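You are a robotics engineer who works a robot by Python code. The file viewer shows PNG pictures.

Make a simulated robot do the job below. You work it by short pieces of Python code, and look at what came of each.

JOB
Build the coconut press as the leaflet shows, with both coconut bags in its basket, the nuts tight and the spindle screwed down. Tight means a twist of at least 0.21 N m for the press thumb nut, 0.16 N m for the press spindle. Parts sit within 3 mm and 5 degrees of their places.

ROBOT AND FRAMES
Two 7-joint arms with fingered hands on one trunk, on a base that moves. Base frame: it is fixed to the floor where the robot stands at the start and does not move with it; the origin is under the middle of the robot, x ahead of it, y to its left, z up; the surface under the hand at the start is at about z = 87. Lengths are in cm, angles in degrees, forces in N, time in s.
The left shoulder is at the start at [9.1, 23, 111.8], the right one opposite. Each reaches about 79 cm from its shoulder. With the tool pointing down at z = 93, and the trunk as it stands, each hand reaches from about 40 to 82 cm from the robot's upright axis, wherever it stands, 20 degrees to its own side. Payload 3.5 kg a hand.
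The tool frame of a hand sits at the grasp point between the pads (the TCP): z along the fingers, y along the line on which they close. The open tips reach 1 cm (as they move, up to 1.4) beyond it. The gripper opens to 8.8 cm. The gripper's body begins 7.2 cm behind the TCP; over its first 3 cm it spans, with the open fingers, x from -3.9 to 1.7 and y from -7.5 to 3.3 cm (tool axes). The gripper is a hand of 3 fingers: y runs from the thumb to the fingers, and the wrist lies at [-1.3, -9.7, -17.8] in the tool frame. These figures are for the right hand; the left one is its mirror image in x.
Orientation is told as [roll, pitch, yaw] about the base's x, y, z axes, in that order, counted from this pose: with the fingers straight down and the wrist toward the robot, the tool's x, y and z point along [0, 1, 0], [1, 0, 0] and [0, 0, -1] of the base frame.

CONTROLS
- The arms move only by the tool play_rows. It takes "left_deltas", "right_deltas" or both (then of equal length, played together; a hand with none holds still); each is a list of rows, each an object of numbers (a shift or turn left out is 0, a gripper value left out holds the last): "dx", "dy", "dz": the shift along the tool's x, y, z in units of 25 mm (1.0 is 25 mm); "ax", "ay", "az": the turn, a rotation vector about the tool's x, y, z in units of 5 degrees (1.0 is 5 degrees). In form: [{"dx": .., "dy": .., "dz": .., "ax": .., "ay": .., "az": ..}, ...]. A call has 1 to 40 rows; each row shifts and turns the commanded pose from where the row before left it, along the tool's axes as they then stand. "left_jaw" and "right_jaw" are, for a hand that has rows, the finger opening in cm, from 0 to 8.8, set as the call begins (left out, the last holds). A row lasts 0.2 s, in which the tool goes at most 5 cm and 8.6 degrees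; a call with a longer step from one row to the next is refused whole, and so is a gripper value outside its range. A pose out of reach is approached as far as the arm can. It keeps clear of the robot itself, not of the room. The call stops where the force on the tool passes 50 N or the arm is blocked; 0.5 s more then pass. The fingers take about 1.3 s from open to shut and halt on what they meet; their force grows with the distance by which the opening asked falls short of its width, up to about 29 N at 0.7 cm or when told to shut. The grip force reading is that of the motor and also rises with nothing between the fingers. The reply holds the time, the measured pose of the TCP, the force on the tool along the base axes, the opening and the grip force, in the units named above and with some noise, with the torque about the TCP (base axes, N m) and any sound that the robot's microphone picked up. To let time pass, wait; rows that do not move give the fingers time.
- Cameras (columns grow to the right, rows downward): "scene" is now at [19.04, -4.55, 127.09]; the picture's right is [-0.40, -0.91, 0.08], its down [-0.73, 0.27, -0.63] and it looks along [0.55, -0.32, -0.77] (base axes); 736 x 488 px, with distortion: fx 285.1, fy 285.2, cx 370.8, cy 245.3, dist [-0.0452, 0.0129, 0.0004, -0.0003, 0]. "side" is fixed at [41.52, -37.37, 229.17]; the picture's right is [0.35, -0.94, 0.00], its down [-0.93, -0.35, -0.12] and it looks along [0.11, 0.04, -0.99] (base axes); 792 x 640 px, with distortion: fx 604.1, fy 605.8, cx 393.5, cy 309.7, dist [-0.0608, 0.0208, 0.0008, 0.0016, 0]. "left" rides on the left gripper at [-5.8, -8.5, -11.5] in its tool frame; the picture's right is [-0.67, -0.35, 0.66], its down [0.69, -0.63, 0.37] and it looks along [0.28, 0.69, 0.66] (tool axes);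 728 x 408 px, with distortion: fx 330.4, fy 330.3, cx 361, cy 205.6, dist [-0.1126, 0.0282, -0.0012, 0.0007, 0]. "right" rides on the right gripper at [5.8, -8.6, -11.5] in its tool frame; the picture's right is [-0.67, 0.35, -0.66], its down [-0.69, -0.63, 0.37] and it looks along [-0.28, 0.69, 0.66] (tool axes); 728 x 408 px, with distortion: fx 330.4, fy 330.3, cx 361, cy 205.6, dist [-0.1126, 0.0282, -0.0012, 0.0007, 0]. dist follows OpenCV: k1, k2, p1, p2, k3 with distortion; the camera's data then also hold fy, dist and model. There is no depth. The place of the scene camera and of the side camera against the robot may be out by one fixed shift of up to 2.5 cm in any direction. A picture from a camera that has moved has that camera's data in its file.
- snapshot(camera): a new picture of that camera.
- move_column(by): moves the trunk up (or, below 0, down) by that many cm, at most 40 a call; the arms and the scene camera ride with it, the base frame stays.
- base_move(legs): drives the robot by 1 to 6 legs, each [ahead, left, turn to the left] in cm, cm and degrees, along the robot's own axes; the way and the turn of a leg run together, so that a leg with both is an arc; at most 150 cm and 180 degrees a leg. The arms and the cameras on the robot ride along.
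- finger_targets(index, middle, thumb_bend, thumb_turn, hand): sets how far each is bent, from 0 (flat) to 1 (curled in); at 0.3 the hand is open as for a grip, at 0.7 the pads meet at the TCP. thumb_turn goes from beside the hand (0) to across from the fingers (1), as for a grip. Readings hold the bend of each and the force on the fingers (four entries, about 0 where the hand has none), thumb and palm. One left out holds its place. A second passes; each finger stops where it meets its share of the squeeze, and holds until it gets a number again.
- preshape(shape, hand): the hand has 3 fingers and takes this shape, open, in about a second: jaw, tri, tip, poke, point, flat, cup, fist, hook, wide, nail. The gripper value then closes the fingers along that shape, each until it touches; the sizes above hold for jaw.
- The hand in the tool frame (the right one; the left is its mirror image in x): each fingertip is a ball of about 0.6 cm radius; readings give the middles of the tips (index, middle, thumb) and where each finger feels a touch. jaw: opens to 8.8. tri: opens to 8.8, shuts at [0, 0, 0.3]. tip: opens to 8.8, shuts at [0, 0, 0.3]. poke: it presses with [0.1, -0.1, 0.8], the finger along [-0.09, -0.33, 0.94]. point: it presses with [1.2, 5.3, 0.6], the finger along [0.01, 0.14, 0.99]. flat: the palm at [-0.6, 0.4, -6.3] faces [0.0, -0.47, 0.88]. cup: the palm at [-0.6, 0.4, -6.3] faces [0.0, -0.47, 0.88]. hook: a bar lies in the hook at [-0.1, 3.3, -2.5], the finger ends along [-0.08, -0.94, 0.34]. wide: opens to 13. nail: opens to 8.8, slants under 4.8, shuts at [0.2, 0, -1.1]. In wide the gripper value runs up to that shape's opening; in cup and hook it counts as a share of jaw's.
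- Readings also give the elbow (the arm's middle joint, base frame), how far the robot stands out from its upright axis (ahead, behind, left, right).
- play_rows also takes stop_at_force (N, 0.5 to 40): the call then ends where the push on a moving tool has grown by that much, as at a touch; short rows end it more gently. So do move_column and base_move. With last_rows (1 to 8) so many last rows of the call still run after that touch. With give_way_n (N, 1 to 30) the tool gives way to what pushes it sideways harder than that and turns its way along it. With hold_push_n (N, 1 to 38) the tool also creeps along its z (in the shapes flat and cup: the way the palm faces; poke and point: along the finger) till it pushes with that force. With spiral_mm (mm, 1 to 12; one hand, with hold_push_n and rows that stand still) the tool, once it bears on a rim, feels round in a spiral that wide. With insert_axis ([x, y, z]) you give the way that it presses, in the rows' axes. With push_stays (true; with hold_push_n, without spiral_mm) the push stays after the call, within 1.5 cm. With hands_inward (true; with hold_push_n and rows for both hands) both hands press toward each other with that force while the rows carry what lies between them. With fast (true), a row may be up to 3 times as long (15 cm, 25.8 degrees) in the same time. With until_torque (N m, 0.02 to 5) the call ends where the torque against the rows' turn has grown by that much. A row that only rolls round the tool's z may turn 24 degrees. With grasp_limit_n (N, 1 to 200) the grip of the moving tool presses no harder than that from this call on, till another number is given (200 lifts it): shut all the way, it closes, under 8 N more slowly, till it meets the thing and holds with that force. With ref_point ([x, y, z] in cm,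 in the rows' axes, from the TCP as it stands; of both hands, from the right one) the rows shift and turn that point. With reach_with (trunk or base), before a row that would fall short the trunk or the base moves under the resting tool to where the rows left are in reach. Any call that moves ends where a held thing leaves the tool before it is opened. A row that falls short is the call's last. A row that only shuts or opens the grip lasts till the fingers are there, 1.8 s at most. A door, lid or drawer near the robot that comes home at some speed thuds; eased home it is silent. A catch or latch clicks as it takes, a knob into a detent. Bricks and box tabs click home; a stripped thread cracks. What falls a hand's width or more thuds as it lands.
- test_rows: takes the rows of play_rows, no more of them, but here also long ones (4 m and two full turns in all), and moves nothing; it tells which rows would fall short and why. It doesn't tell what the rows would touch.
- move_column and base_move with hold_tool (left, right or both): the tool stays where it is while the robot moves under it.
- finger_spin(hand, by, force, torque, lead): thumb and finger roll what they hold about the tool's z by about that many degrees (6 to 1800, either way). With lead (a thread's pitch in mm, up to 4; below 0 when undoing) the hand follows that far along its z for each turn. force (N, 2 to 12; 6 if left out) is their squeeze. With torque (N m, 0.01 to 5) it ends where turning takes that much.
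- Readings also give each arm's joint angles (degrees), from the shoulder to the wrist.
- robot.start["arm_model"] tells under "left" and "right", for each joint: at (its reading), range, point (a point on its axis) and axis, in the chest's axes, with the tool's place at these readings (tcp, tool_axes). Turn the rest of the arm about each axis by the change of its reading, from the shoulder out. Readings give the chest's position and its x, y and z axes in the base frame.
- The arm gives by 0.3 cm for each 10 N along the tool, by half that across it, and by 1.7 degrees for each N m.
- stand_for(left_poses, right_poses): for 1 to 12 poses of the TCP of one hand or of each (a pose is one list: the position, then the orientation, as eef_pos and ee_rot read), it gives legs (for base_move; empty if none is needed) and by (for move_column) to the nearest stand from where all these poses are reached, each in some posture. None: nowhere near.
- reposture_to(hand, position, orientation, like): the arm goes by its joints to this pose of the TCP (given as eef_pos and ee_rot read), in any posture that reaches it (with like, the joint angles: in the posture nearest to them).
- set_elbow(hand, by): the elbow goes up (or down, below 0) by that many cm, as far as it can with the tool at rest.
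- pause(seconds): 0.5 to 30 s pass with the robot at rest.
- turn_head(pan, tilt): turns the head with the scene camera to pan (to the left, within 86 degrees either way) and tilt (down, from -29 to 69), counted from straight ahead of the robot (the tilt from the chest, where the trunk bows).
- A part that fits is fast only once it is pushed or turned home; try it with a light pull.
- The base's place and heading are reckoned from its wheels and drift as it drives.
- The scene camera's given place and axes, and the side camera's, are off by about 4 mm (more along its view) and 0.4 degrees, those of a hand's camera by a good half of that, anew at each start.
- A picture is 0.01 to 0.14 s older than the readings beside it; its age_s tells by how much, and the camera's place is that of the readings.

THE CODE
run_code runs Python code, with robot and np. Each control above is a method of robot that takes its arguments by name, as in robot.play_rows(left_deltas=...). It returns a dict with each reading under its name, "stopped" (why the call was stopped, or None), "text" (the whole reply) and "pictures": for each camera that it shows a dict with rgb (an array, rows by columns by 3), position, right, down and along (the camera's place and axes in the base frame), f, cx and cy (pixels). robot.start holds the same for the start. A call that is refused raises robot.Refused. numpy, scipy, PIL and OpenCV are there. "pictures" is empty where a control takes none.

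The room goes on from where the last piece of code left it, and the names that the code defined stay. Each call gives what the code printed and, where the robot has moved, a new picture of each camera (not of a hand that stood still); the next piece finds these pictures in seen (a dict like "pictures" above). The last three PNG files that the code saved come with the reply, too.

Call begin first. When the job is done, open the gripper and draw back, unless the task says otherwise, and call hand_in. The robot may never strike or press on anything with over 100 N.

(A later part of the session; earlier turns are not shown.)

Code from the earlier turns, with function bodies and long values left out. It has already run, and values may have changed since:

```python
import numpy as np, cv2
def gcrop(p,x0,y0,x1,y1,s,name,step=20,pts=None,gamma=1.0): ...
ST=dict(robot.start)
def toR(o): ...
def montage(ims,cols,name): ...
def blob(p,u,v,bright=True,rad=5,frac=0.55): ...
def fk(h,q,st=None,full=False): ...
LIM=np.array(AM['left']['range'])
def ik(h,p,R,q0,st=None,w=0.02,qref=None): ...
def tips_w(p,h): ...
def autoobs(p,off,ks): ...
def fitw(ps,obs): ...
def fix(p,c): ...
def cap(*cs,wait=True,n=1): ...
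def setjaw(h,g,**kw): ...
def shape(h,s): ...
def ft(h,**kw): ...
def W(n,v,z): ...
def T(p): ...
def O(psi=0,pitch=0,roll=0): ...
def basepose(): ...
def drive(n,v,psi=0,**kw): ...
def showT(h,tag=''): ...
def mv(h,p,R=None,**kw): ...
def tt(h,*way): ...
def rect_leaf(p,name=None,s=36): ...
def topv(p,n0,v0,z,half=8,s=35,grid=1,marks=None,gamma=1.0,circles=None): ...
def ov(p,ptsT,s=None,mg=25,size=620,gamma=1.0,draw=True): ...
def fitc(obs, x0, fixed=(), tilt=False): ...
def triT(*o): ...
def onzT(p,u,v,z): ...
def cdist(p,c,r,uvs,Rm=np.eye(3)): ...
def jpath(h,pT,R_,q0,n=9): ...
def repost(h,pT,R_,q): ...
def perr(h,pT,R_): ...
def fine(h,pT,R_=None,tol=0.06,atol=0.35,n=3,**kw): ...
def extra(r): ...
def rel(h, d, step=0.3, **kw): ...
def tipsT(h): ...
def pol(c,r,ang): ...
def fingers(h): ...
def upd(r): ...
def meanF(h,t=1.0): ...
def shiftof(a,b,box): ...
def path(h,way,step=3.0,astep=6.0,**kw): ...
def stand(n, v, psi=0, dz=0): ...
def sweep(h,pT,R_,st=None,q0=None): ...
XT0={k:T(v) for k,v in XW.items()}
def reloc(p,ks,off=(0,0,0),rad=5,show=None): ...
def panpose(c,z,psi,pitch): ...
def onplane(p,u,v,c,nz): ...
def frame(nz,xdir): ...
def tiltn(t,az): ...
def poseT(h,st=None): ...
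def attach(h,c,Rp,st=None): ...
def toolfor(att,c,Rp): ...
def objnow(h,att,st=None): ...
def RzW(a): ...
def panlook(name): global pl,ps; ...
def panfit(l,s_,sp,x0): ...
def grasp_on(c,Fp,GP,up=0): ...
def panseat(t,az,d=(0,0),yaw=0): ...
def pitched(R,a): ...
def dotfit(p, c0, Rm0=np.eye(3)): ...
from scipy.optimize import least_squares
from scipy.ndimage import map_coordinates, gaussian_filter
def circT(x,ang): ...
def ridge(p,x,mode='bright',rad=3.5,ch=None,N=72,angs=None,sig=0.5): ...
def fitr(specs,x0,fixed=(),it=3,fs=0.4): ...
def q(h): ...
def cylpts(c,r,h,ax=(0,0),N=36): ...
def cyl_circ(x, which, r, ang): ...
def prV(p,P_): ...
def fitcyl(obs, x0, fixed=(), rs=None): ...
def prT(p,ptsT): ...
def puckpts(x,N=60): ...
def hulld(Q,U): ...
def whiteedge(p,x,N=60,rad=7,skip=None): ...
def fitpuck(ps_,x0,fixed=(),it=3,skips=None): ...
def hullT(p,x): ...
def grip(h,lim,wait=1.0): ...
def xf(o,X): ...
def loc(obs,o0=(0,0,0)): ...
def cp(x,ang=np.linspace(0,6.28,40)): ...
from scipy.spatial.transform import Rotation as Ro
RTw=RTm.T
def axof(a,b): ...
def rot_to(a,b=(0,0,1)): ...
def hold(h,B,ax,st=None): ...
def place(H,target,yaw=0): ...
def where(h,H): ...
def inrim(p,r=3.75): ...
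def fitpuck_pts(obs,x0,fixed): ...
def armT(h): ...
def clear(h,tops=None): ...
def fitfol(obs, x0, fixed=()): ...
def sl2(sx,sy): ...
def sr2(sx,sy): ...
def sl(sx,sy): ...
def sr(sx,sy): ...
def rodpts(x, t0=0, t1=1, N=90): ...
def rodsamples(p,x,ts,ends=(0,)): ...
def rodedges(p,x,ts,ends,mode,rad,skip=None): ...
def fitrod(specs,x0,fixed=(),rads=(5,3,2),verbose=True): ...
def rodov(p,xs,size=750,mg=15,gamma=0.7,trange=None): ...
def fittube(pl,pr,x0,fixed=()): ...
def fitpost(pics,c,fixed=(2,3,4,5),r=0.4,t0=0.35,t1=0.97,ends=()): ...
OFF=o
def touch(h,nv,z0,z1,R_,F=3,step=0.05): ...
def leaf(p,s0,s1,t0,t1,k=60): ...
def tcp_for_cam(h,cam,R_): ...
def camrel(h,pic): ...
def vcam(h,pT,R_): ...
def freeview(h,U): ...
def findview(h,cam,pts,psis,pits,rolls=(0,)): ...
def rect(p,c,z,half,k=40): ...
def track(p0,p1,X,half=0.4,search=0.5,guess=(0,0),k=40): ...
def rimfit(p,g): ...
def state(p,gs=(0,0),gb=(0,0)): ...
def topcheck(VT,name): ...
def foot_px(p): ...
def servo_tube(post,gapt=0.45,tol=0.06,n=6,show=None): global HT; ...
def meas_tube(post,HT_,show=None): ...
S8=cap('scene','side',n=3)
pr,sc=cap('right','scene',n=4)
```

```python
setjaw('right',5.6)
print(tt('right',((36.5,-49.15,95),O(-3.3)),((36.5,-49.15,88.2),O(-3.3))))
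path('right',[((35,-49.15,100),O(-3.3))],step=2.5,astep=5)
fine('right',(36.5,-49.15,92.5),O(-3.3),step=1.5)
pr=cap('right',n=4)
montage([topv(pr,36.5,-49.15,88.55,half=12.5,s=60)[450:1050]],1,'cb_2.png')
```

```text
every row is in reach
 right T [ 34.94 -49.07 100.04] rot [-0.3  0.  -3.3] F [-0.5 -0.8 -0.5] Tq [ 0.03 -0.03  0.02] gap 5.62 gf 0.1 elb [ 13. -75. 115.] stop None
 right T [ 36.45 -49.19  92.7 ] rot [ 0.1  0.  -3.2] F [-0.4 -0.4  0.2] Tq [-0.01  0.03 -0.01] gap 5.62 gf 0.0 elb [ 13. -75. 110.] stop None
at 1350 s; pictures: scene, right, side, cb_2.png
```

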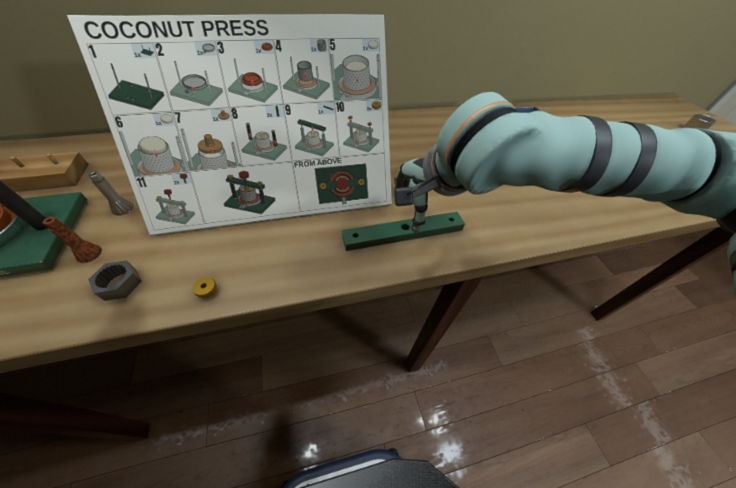

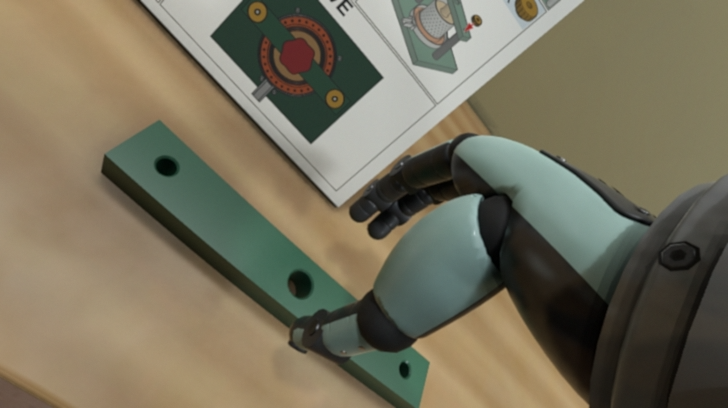

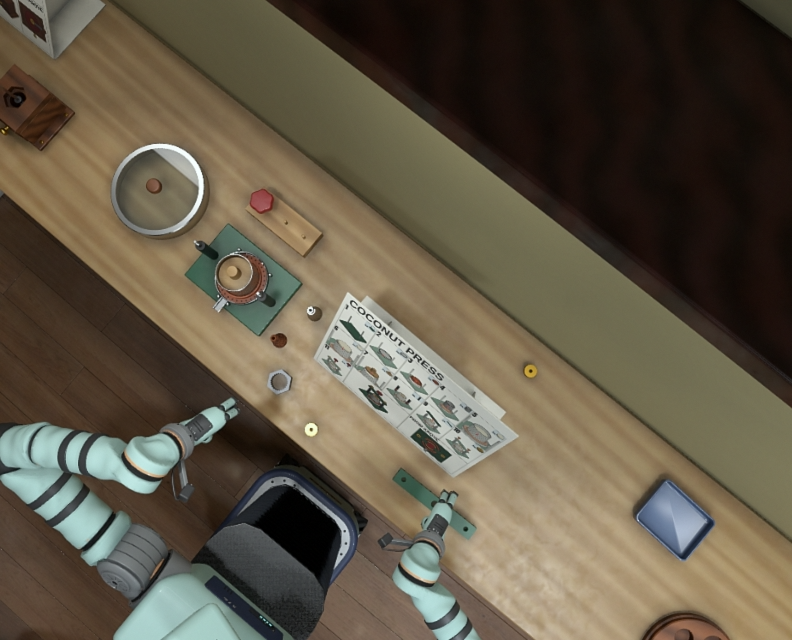

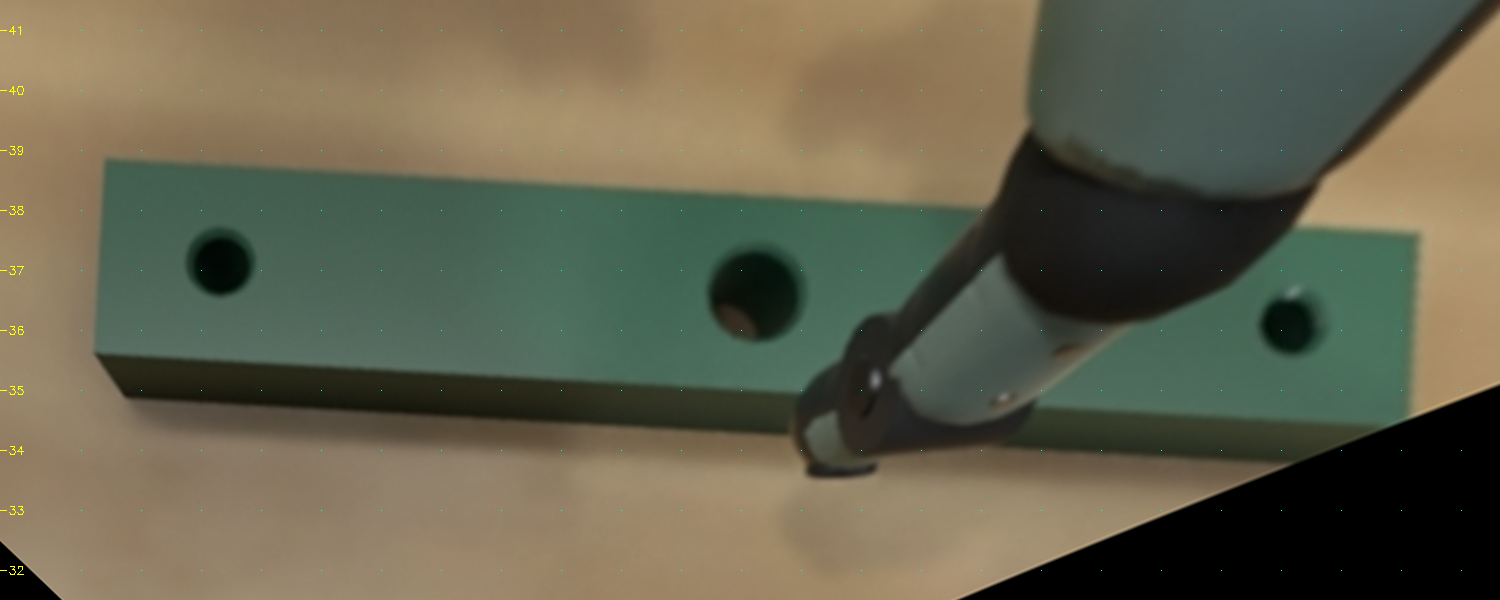

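```python
def barR(x): return Ro.from_euler('xyz',[x[3],x[4],x[5]],degrees=True).as_matrix()
BAR=dict(L=21.75,Wd=3.2,t=1.8,hs=17.75,rh=0.56,rc=0.8)
def barpt(x,loc_): return np.array(x[:3])+np.asarray(loc_,float)@barR(x).T   # origin: centre of top face
def bar_edges(B,names):
    L,w,t=B['L']/2,B['Wd']/2,B['t']; out=[]
    seg={'tf':((-w,L,0),(-w,-L,0)),'tb':((w,L,0),(w,-L,0)),'bf':((-w,L,-t),(-w,-L,-t)),'bb':((w,L,-t),(w,-L,-t)),'tl':((-w,L,0),(w,L,0)),'tr':((-w,-L,0),(w,-L,0)),'bl':((-w,L,-t),(w,L,-t)),'br':((-w,-L,-t),(w,-L,-t)),
         'vfl':((-w,L,0),(-w,L,-t)),'vbl':((w,L,0),(w,L,-t)),'vfr':((-w,-L,0),(-w,-L,-t)),'vbr':((w,-L,0),(w,-L,-t))}
    for nm in names:
        if isinstance(nm,tuple): nm,a0,a1=nm
        else: a0,a1=None,None
        if nm in seg:
            a,b=map(np.array,seg[nm]); long=nm in('tf','tb','bf','bb')
            if a0 is None: a0,a1=((0.02,0.98) if long else (0.15,0.85))
            for s in np.linspace(a0,a1,max(3,int((a1-a0)*(44 if long else 12)))): out.append((a+(b-a)*s,(b-a)/np.linalg.norm(b-a)))
        else:
            cy={'hl':B['hs']/2,'hr':-B['hs']/2,'hc':0}[nm]; r=B['rc'] if nm=='hc' else B['rh']
            if a0 is None: a0,a1=0,345
            for a in np.radians(np.arange(a0,a1+1,20)): out.append((np.array([r*np.cos(a),cy+r*np.sin(a),0]),np.array([-np.sin(a),np.cos(a),0])))
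    return np.array([o[0] for o in out]),np.array([o[1] for o in out])
def edge_search(p,U,Nn,rad,thr=2.0):
    if '_g' not in p: p['_g']=[gaussian_filter(np.sqrt(p['rgb'][...,c].astype(float))*16,0.6) for c in range(3)]
    s=np.arange(-rad,rad+.01,0.1); H,Wd=p['rgb'].shape[:2]; E=U.copy(); ok=np.zeros(len(U),bool)
    X=U[:,0,None]+s*Nn[:,0,None]; Y=U[:,1,None]+s*Nn[:,1,None]
    G=np.sqrt(sum(np.gradient(map_coordinates(g,[Y,X],order=3,mode='nearest'),axis=1)**2 for g in p['_g']))*10
    k=G.argmax(1); ok=(k>2)&(k<len(s)-3)&(G.max(1)>thr)&(U[:,0]>2)&(U[:,0]<Wd-3)&(U[:,1]>2)&(U[:,1]<H-3)
    return U+s[k][:,None]*Nn,ok
def fitwire(specs,x0,model,fixed=(),rads=(6,4,2.5,2),verbose=True):
    # model(x,names)->(pts,tangents) in T
    x=np.array(x0,float); free=[i for i in range(len(x)) if i not in fixed]
    def samp(p,names,x):
        P_,Tn=model(x,names); U=prT(p,P_); t=prT(p,P_+Tn*0.01)-U; t/=np.linalg.norm(t,axis=1)[:,None]
        return U,np.stack([t[:,1],-t[:,0]],1)
    for rad in rads:
        E=[edge_search(p,*samp(p,nm,x),rad) for p,nm in specs]
        def res(y):
            xx=x.copy(); xx[free]=y; o=[]
            for (p,nm),(e,ok) in zip(specs,E):
                U,Nn=samp(p,nm,xx); o.append(((e-U)*Nn).sum(1)[ok])
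            return np.concatenate(o)
        r=least_squares(res,x[free]+1e-3,loss='cauchy',f_scale=0.4); x[free]=r.x
    if verbose: print('wire',np.round(x,2),[int(ok.sum()) for e,ok in E],'med',round(float(np.median(np.abs(r.fun))),2))
    return x
def barmodel(x,names):
    B=dict(BAR)
    if len(x)>6: B.update(L=x[6],Wd=x[7],t=x[8],hs=x[9],rh=x[10],rc=x[11])
    P_,Tn=bar_edges(B,names); return barpt(x,P_),Tn@barR(x).T
NM=[('tf',0.02,0.5),('tf',0.76,0.98),('tb',0.02,0.62),('tb',0.92,0.98),('bf',0.02,0.55),('bf',0.8,0.95),'tl','tr','vfl',('hl',80,260),('hc',80,260),('hr',80,260)]
for z in (88.55,88.75,88.95):
    k=(poseT('right')[0][2]+11.5-z)/(poseT('right')[0][2]+11.5-88.55)
    xb=fitwire([(pr,NM)],[28.2+(36.6-28.2)*k,-43+(-49.25+43)*k,z,0,0,-3.2,21.9*k,3.22*k,1.85,17.9*k,0.56,0.8],barmodel,fixed=(2,3,4))
    print('bottom',xb[2]-xb[8])
montage([ov(pr,barmodel(xb,NM+['hl','hc','hr'])[0],size=1300)],1,'cb_3.png')
```

```text
wire [ 36.61 -49.26  88.55   0.     0.    -3.24  21.93   3.25   1.75  17.84   0.47   0.8 ] [140] med 0.1
bottom 86.80442708848418
wire [ 36.51 -49.18  88.75   0.     0.    -3.24  21.65   3.21   1.72  17.61   0.47   0.79] [140] med 0.1
bottom 87.02729870746849
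wire [ 36.4  -49.1   88.95   0.     0.    -3.24  21.36   3.17   1.7   17.38   0.46   0.78] [140] med 0.1
bottom 87.25002747622717
at 1350 s; pictures: cb_3.png
```

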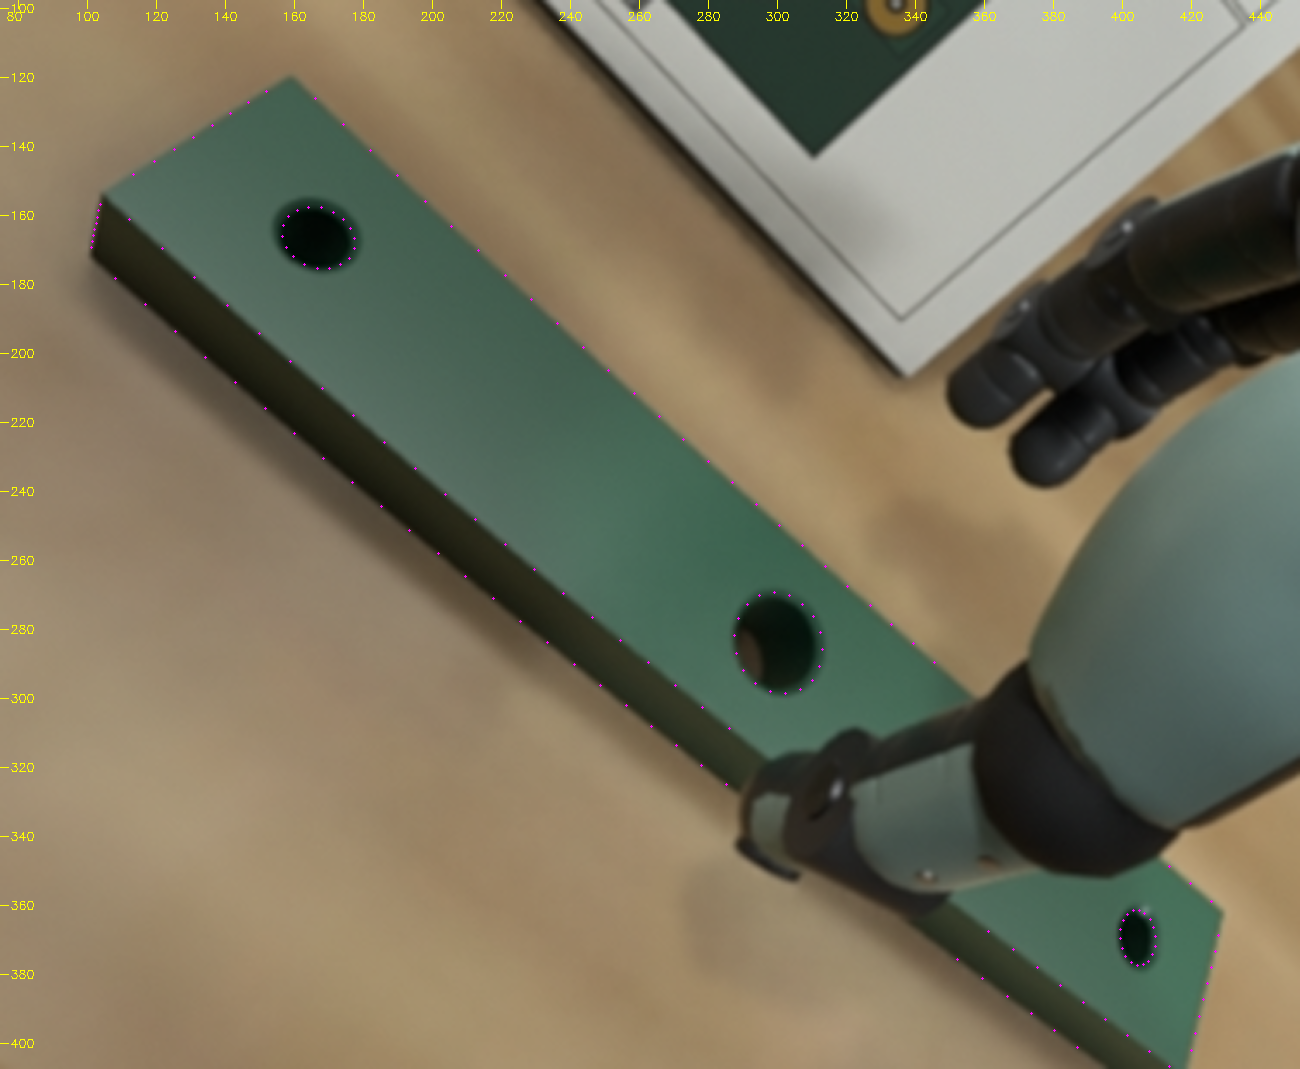

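```python
BAR.update(L=21.72,Wd=3.22,t=1.73,hs=17.72,rh=0.5,rc=0.79)
fine('right',(36.54,-49.2,89.6),O(-3.24),step=1.0)
setjaw('right',4.6)
z=poseT('right')[0][2]
rel('right',(0,0,88.25-z),step=0.1,stop_at_force=5)
grip('right',22)
print(tipsT('right'))
F0=meanF('right',1.0); print(F0)
rel('right',(0,0,2.5),step=0.25); F1=meanF('right',2.0); print(F1); fingers('right')
pr=cap('right',n=4)
NM2=[('tf',0.02,0.4),('tf',0.9,0.98),('tb',0.02,0.42),('bf',0.02,0.42),'tl','vfl',('hl',80,260)]
montage([pr],1,'cb_4.png')
```

```text
right T [ 36.58 -49.27  89.5 ] rot [-0.1 -0.1 -3.2] F [ 0.8 -0.1 -0.8] Tq [ 0.01  0.03 -0.04] gap 5.62 gf 0.1 elb [ 13. -76. 108.] stop None
 right T [ 36.52 -49.38  88.22] rot [-0.1 -0.2 -3.2] F [-0.1  0.3  0.7] Tq [ 0.04  0.01 -0.01] gap 4.59 gf 0.1 elb [ 13. -75. 108.] stop None
 right T [ 36.52 -49.37  88.2 ] rot [-0.1 -0.2 -3.2] F [ 1.   0.5 -0.2] Tq [ 0.   -0.01 -0.02] gap 2.47 gf 22.0 elb [ 13. -75. 108.] stop None
   gap 2.47 gf 22.0 ff [12.8, 7.1, 0.0, 0.0, 19.6, 0.0] tips [[0.53, 1.9, 0.25], [-0.93, 1.86, 0.34], [-0.04, -1.94, 0.22]] touch [[0.47, 1.57, 0.28], [-0.82, 1.59, 0.31], [0.03, -1.58, 0.21]]
[[ 38.45 -48.95  87.96]
 [ 38.32 -50.41  87.87]
 [ 34.58 -49.31  87.97]]
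(array([0.41, 0.35, 0.2 ]), array([-0.01, -0.01, -0.04]))
 right T [ 36.53 -49.41  90.8 ] rot [-0.1 -0.2 -3.2] F [-0.1 -0.1 -3.6] Tq [-0.02 -0.02  0.  ] gap 2.44 gf 21.8 elb [ 13. -75. 109.] stop None
(array([ 0. ,  0. , -3.7]), array([ 0.01, -0.01, -0.02]))
   gap 2.38 gf 22.0 ff [12.7, 7.2, 0.1, 0.1, 19.7, 0.0] tips [[0.53, 1.9, 0.25], [-0.93, 1.86, 0.34], [0.06, -1.99, 0.22]] touch [[0.56, 1.55, 0.3], [-0.84, 1.56, 0.32], [0.1, -1.59, 0.22]]
at 1366 s; pictures: scene, right, side, cb_4.png
```

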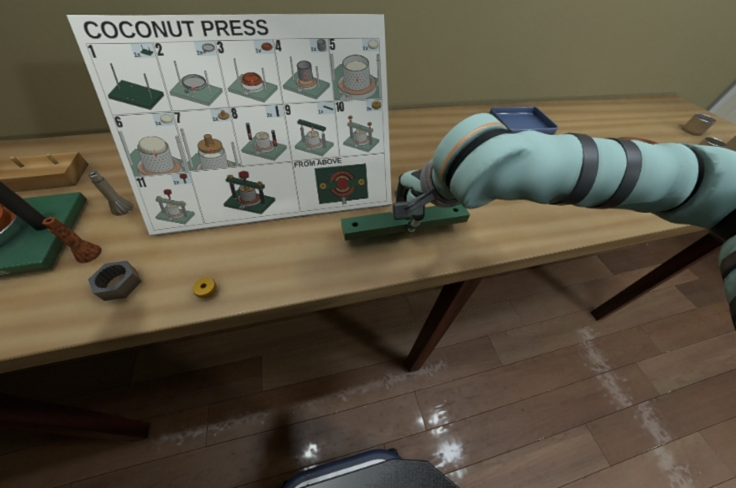

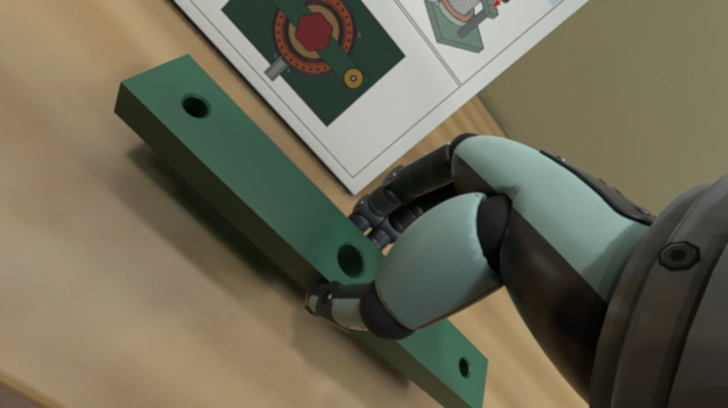

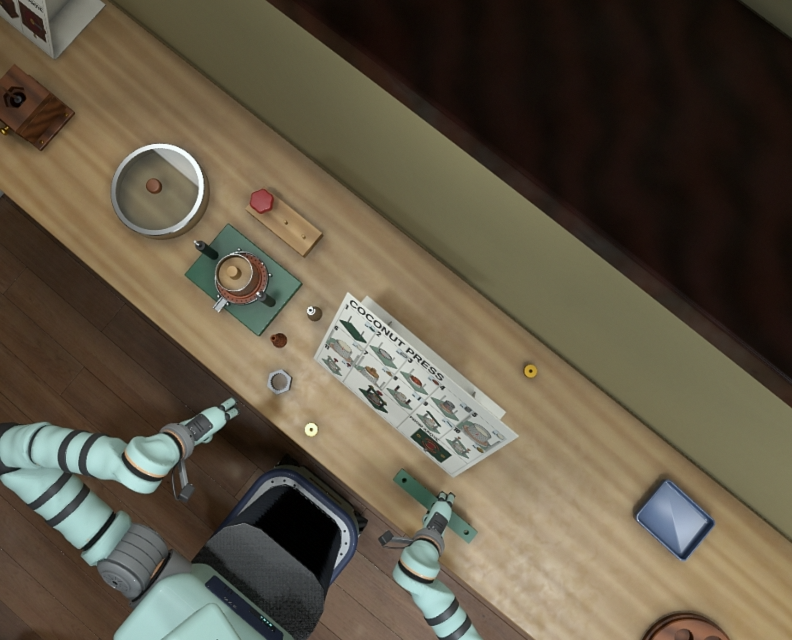

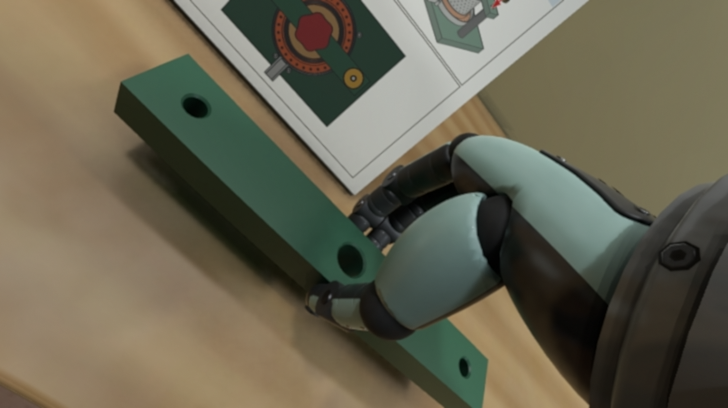

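```python
NM2=[('tf',0.02,0.43),('tf',0.8,0.98),('tb',0.02,0.44),('tb',0.88,0.98),('bf',0.02,0.45),('bf',0.68,0.9),'tl','tr','vfl',('hl',80,260),('hc',80,260),('hr',80,260)]
def bar_in_hand(x,st=None):
    p,R=poseT('right',st); return dict(p=R.T@(np.array(x[:3])-p),R=R.T@barR(x))
def bar_pred(HB,st=None):
    p,R=poseT('right',st); return np.r_[p+R@HB['p'],Ro.from_matrix(R@HB['R']).as_euler('xyz',degrees=True)]
def bar_meas(HB,pr=None,verbose=True):
    pr=pr or cap('right',n=3)
    x=fitwire([(pr,NM2)],bar_pred(HB,pr['st']),barmodel,verbose=verbose); H=bar_in_hand(x,pr['st'])
    if verbose: print('  in hand',np.round(H['p'],2),np.round(Ro.from_matrix(R0h.T@H['R']).as_rotvec(degrees=True),2))
    return x,H,pr
R0h=(RTw.T@O(0)).T
x0=[36.54,-49.2,91.25,0,0,-3.24]
HB=bar_in_hand(x0)
x,HB,pr=bar_meas(HB,pr)
path('right',[((35,-49,100),O(-3.3)),((30,-45,112),O(-3.3))],step=1.5)
x,HB,pr=bar_meas(HB); fingers('right')
robot.pause(seconds=5)
x,HB,pr=bar_meas(HB); fingers('right')
montage([ov(pr,barmodel(x,NM2+['hl','hc','hr'])[0],size=1100)],1,'cb_5.png')
```

```text
wire [ 36.5  -49.21  91.36  -0.18   0.66  -4.52] [121] med 0.12
  in hand [ 0.2  -0.04 -0.6 ] [-0.07  0.76 -1.31]
 right T [ 30.26 -44.76 111.98] rot [-0.1 -0.1 -3.2] F [-0.1  0.1 -3.4] Tq [-0.04 -0.01  0.01] gap 2.37 gf 22.0 elb [ 12. -72. 123.] stop None
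wire [ 30.14 -44.59 112.82  -0.04   0.69  -4.26] [65] med 0.36
  in hand [ 0.19 -0.16 -0.8 ] [ 0.06  0.79 -1.06]
   gap 2.37 gf 22.3 ff [12.4, 7.5, 0.0, 0.1, 20.0, 0.0] tips [[0.53, 1.9, 0.25], [-0.93, 1.86, 0.34], [-0.04, -2.0, 0.19]] touch [[0.49, 1.59, 0.29], [-0.85, 1.63, 0.27], [-0.01, -1.63, 0.24]]
wire [ 30.17 -44.41 112.79  -2.28   1.09  -6.11] [64] med 0.42
  in hand [ 0.38 -0.15 -0.78] [-2.15  1.25 -2.88]
   gap 2.39 gf 22.3 ff [12.3, 7.9, 0.1, 0.1, 20.3, 0.0] tips [[0.53, 1.9, 0.25], [-0.87, 1.92, 0.23], [-0.04, -2.0, 0.19]] touch [[0.45, 1.57, 0.33], [-0.9, 1.51, 0.26], [-0.01, -1.67, 0.17]]
at 1375 s; pictures: scene, right, side, cb_5.png
```

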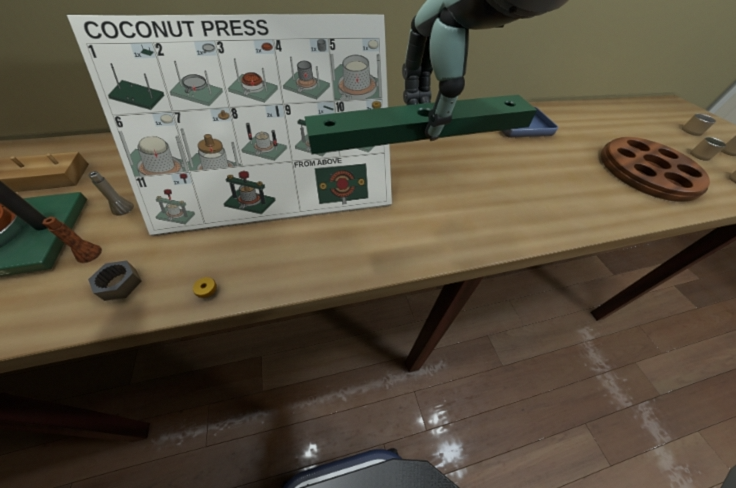

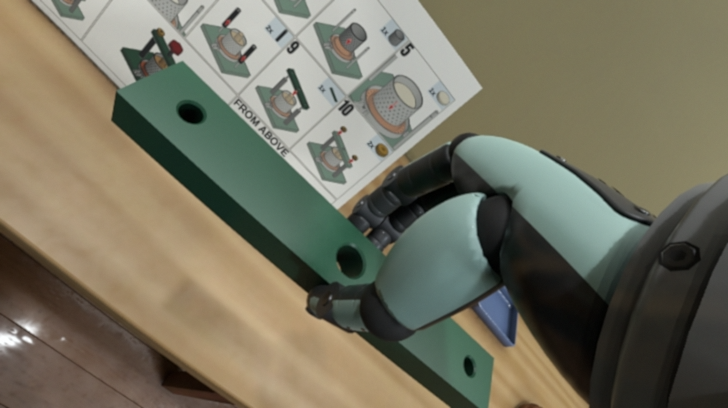

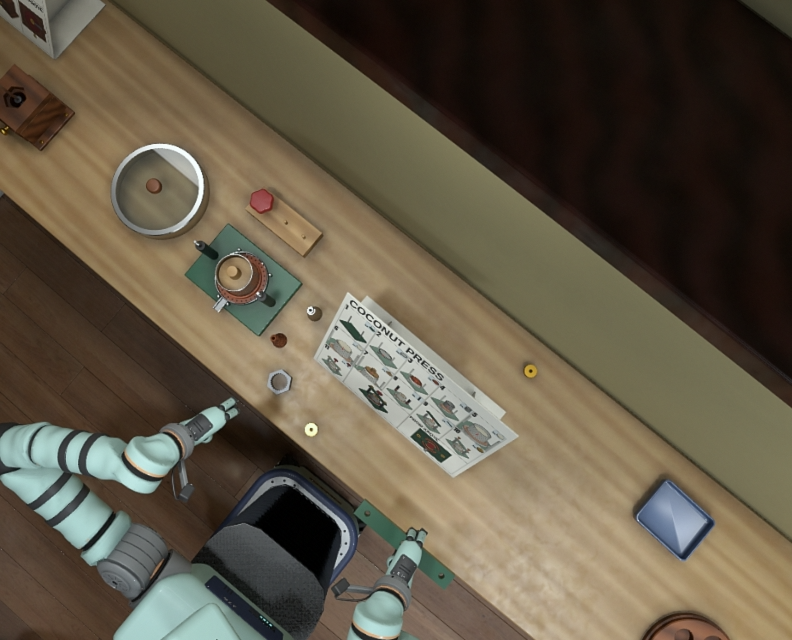

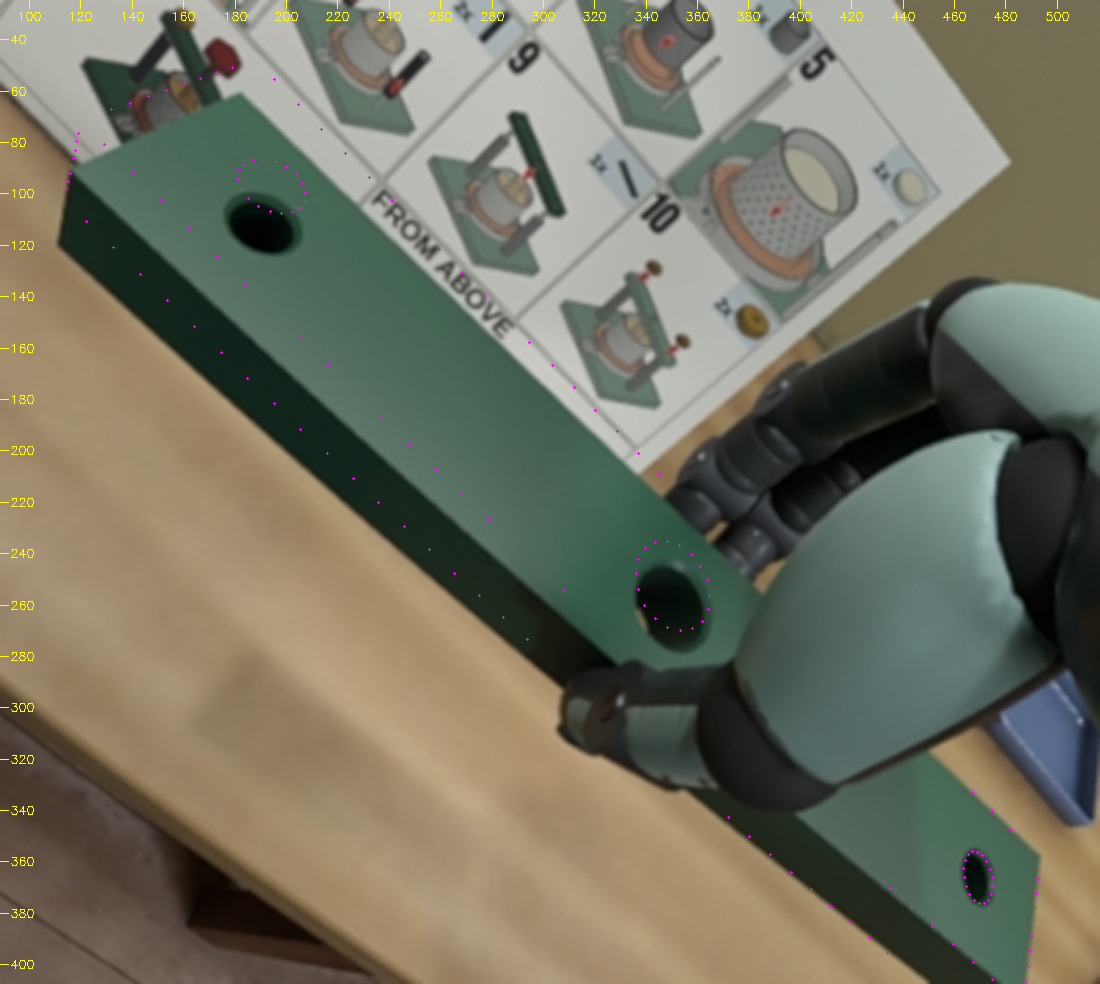

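```python
def bar_init(pr,HB,hl,hc,hr):
    x0=bar_pred(HB,pr['st']); U=np.array([hl,hc,hr],float)
    def res(x): return np.r_[(prT(pr,barpt(x,[[0,BAR['hs']/2,0],[0,0,0],[0,-BAR['hs']/2,0]]))-U).ravel(),(x[4]-x0[4])*1,(x[:3]-x0[:3])*3]
    return least_squares(res,x0).x
def holes_px(pr,HB):
    U=prT(pr,barpt(bar_pred(HB,pr['st']),[[0,BAR['hs']/2,0],[0,0,0],[0,-BAR['hs']/2,0]]))
    return [blob(pr,*u,bright=False,rad=r_) for u,r_ in zip(U,(16,17,12))]
HB=dict(p=np.array([0.2,-0.04,-0.6]),R=R0h@Ro.from_rotvec([-2,0.7,-1.3],degrees=True).as_matrix())
xi=bar_init(pr,HB,(191,112),(349,261),(469,366)); HB=bar_in_hand(xi,pr['st'])
x,HB,pr=bar_meas(HB,pr)
x,HB,pr2=bar_meas(HB)
montage([ov(pr2,barmodel(x,NM2+['hl','hc','hr'])[0],size=900)],1,'cb_6.png')
```

```text
wire [ 30.03 -44.75 112.53  -2.47  -0.34  -4.12] [123] med 0.1
  in hand [ 0.03 -0.26 -0.52] [-2.37 -0.22 -0.93]
wire [ 30.03 -44.74 112.53  -2.47  -0.35  -4.12] [123] med 0.1
  in hand [ 0.04 -0.27 -0.52] [-2.38 -0.23 -0.93]
at 1376 s; pictures: scene, side, cb_6.png
```

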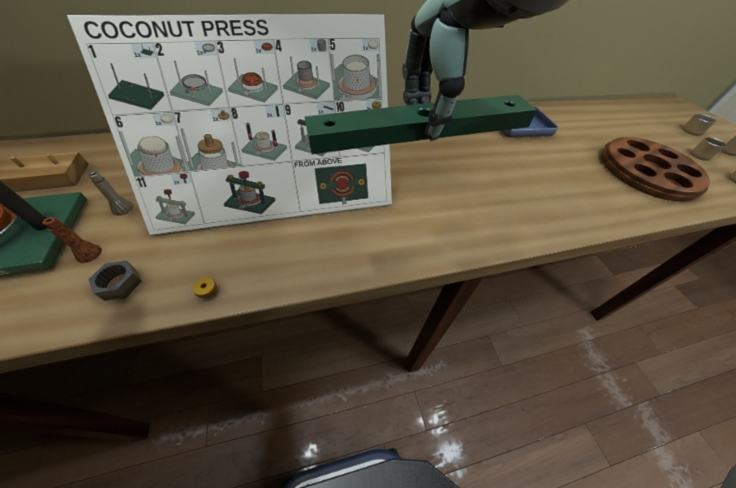

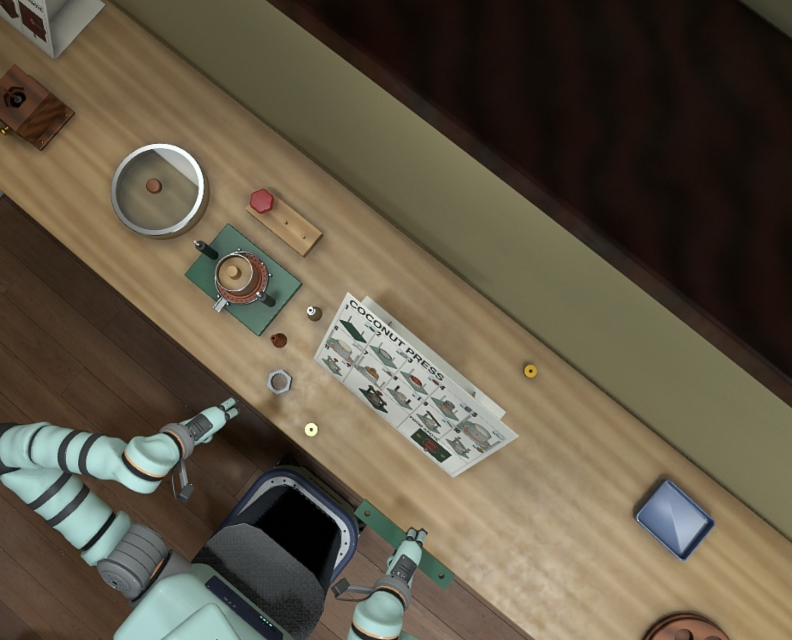

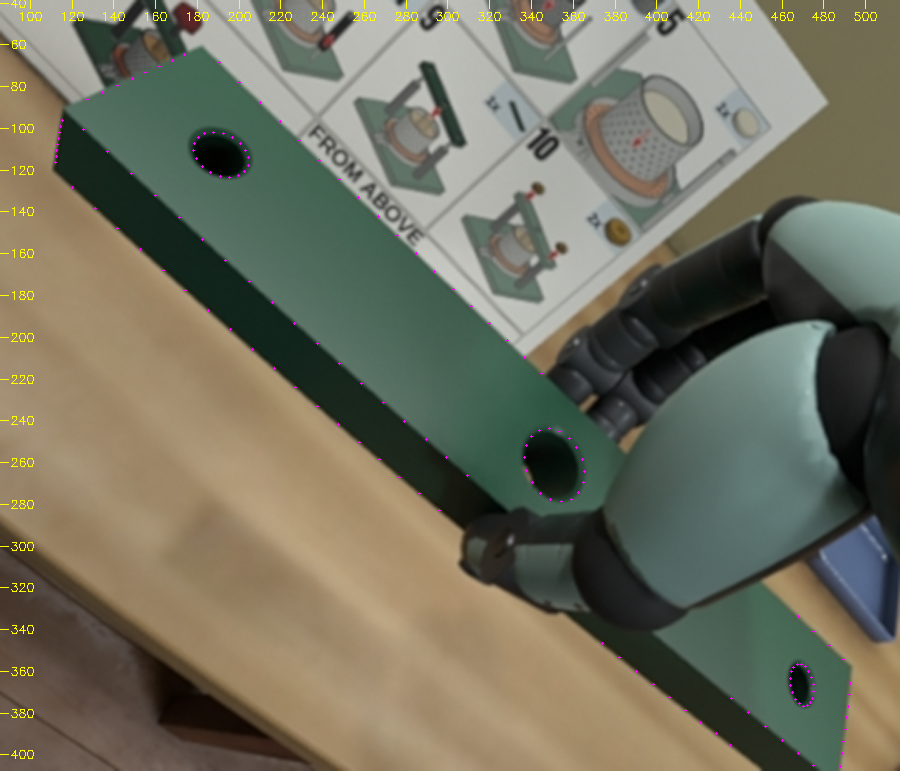

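```python
for bv in (10,16,22):
    st=stand(-3,bv,-3.4); print(bv)
    qq,e=ik('right',W(52.4,15.9,104),O(-3.4),q('right'),st); print('  R',qq.round(0),round(e,2),T(fk('right',qq,st,full=True)[2][3]).round(0))
    qq,e=ik('left',W(50,36,106),O(-60,-5),q('left'),st); print('  L',qq.round(0),round(e,2),T(fk('left',qq,st,full=True)[2][3]).round(0))
print(LIM.T)
drive(-4,18,-3.4,stop_at_force=12)
upd(robot.turn_head(pan=0,tilt=35))
x,HB,pr=bar_meas(HB)
```

```text
10
  R [ 116.   25.  -71.   81.  103. -109.  116.] 0.0 [ 35. -12. 119.]
  L [114.  96. -91. 102. 150. -66. -17.] 0.0 [ 20.  59. 120.]
16
  R [ 112.   35.  -69.   92.  103. -110.  116.] 0.0 [ 34. -12. 118.]
  L [112.  90. -86. 106. 142. -62.  -6.] 0.0 [ 23.  63. 121.]
22
  R [ 108.   45.  -67.   99.  103. -110.  112.] 0.0 [ 33. -12. 117.]
  L [112.  83. -82. 108. 134. -60.   6.] 0.0 [ 26.  67. 121.]
[[ -66.  -23. -147.    2. -164. -164. -172.]
 [ 170.  147.  147.  144.  164.  164.  172.]]
base [-4.24 17.1  -3.5 ] stop None out [48.9, 26.3, 57.9, 50.0]
wire [ 38.66  -0.46 112.62  -1.57  -0.01  -2.91] [122] med 0.11
  in hand [ 0.21 -0.22 -0.52] [-1.57  0.09 -0.01]
at 1387 s; pictures: scene, right, left, side
```

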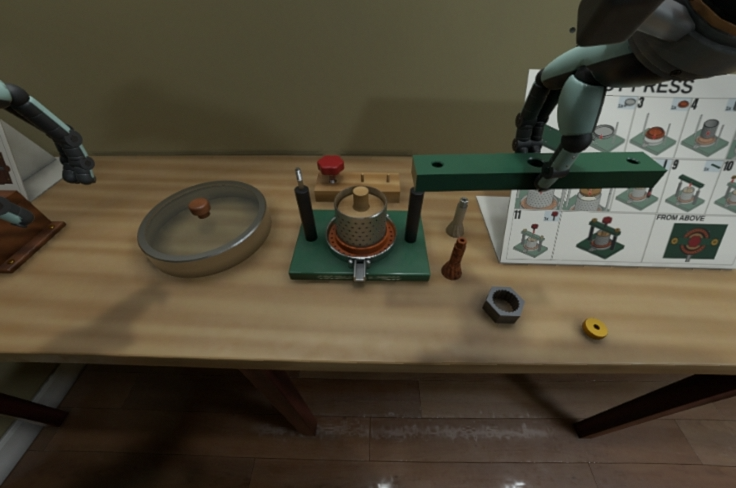

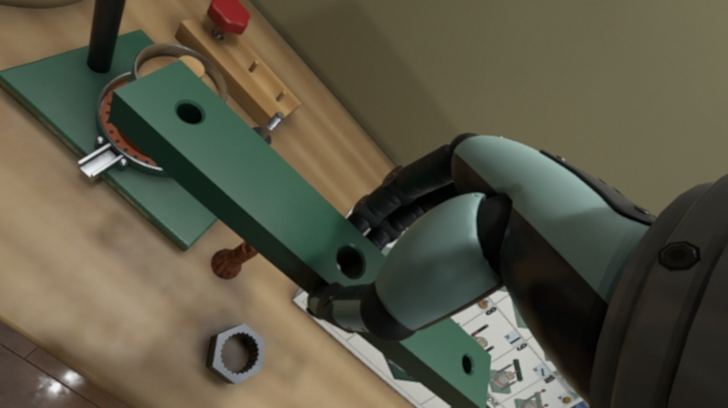

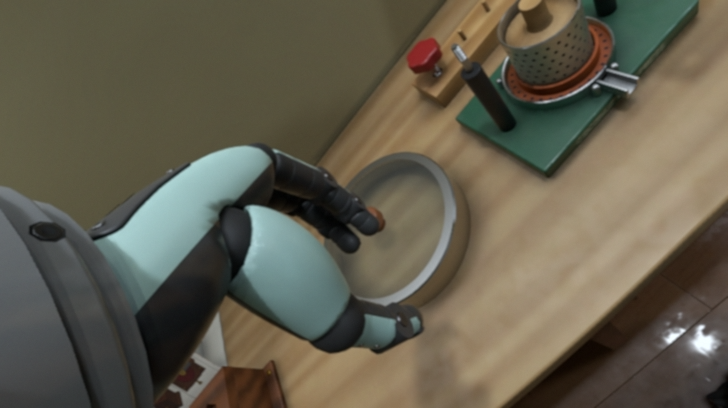

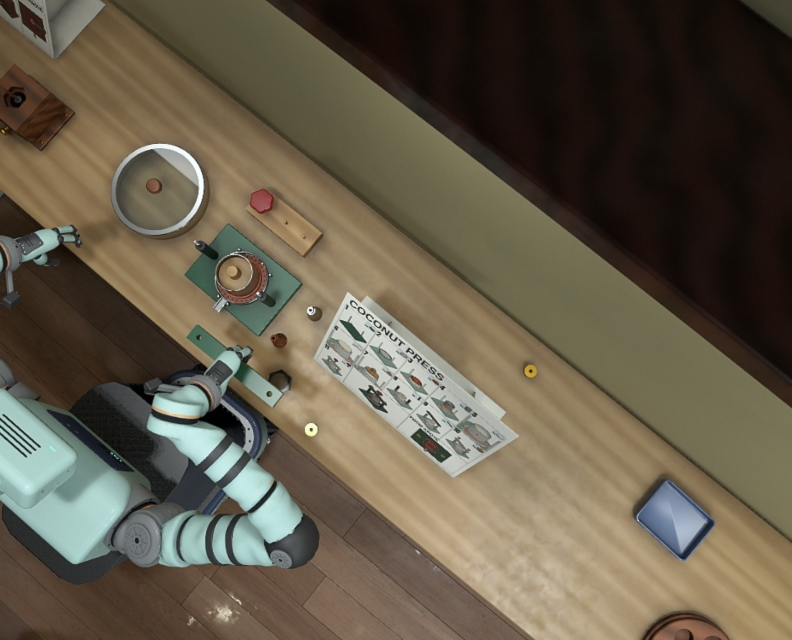

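```python
pl,pr,sc=cap('left','right','scene',n=3)
obs=[(pr,'pinFR',*blob(pr,126,163,rad=4)),(pr,'pinFL',*blob(pr,100,139,rad=4)),(pr,'postR',280,116),(pl,'postL',455,47),(pl,'pinBL',*blob(pl,498,81,rad=4)),(pl,'pinFL',*blob(pl,596,88,rad=4)),(pl,'pinFR',*blob(pl,614,66,rad=4)),(sc,'postL',296.5,168.5),(sc,'brown',461,239.5),(sc,'silver',464,200.5)]
OFF=loc(obs,OFF); XT={k:xf(OFF,v) for k,v in XT0.items()}
print(XT['postR'],XT['postL'])
PM=(XT['postR']+XT['postL'])/2; yaw=OFF[2]
print(tt('right',((PM[0]-5,PM[1],110),O(yaw)),((PM[0],PM[1],104),O(yaw))))
path('right',[((PM[0]-8,PM[1]-4,111),O(yaw)),((PM[0]-4,PM[1],107),O(yaw))],step=1.5)
x,HB,pr=bar_meas(HB); print(q('right'))
```

```text
loc [ 4.68 -3.93 -4.46] [1.3 1.2 0.4 1.7 1.3 1.8 1.8 0.6 1.1 0.7]
[ 52.38   6.25 103.25] [ 53.81  23.88 103.23]
every row is in reach
 right T [ 48.91  15.17 106.87] rot [-0.2 -0.2 -4.6] F [-1.1  0.3 -2.9] Tq [-0.01 -0.01 -0.01] gap 2.37 gf 21.9 elb [ 32. -13. 121.] stop None
wire [ 48.87  15.52 107.45  -2.2   -0.12  -6.62] [118] med 0.11
  in hand [ 0.33 -0.09 -0.59] [-2.01  0.23 -2.01]
[ 117.   40.  -69.   97.  111. -115.  121.]
at 1392 s; pictures: scene, right, side
```

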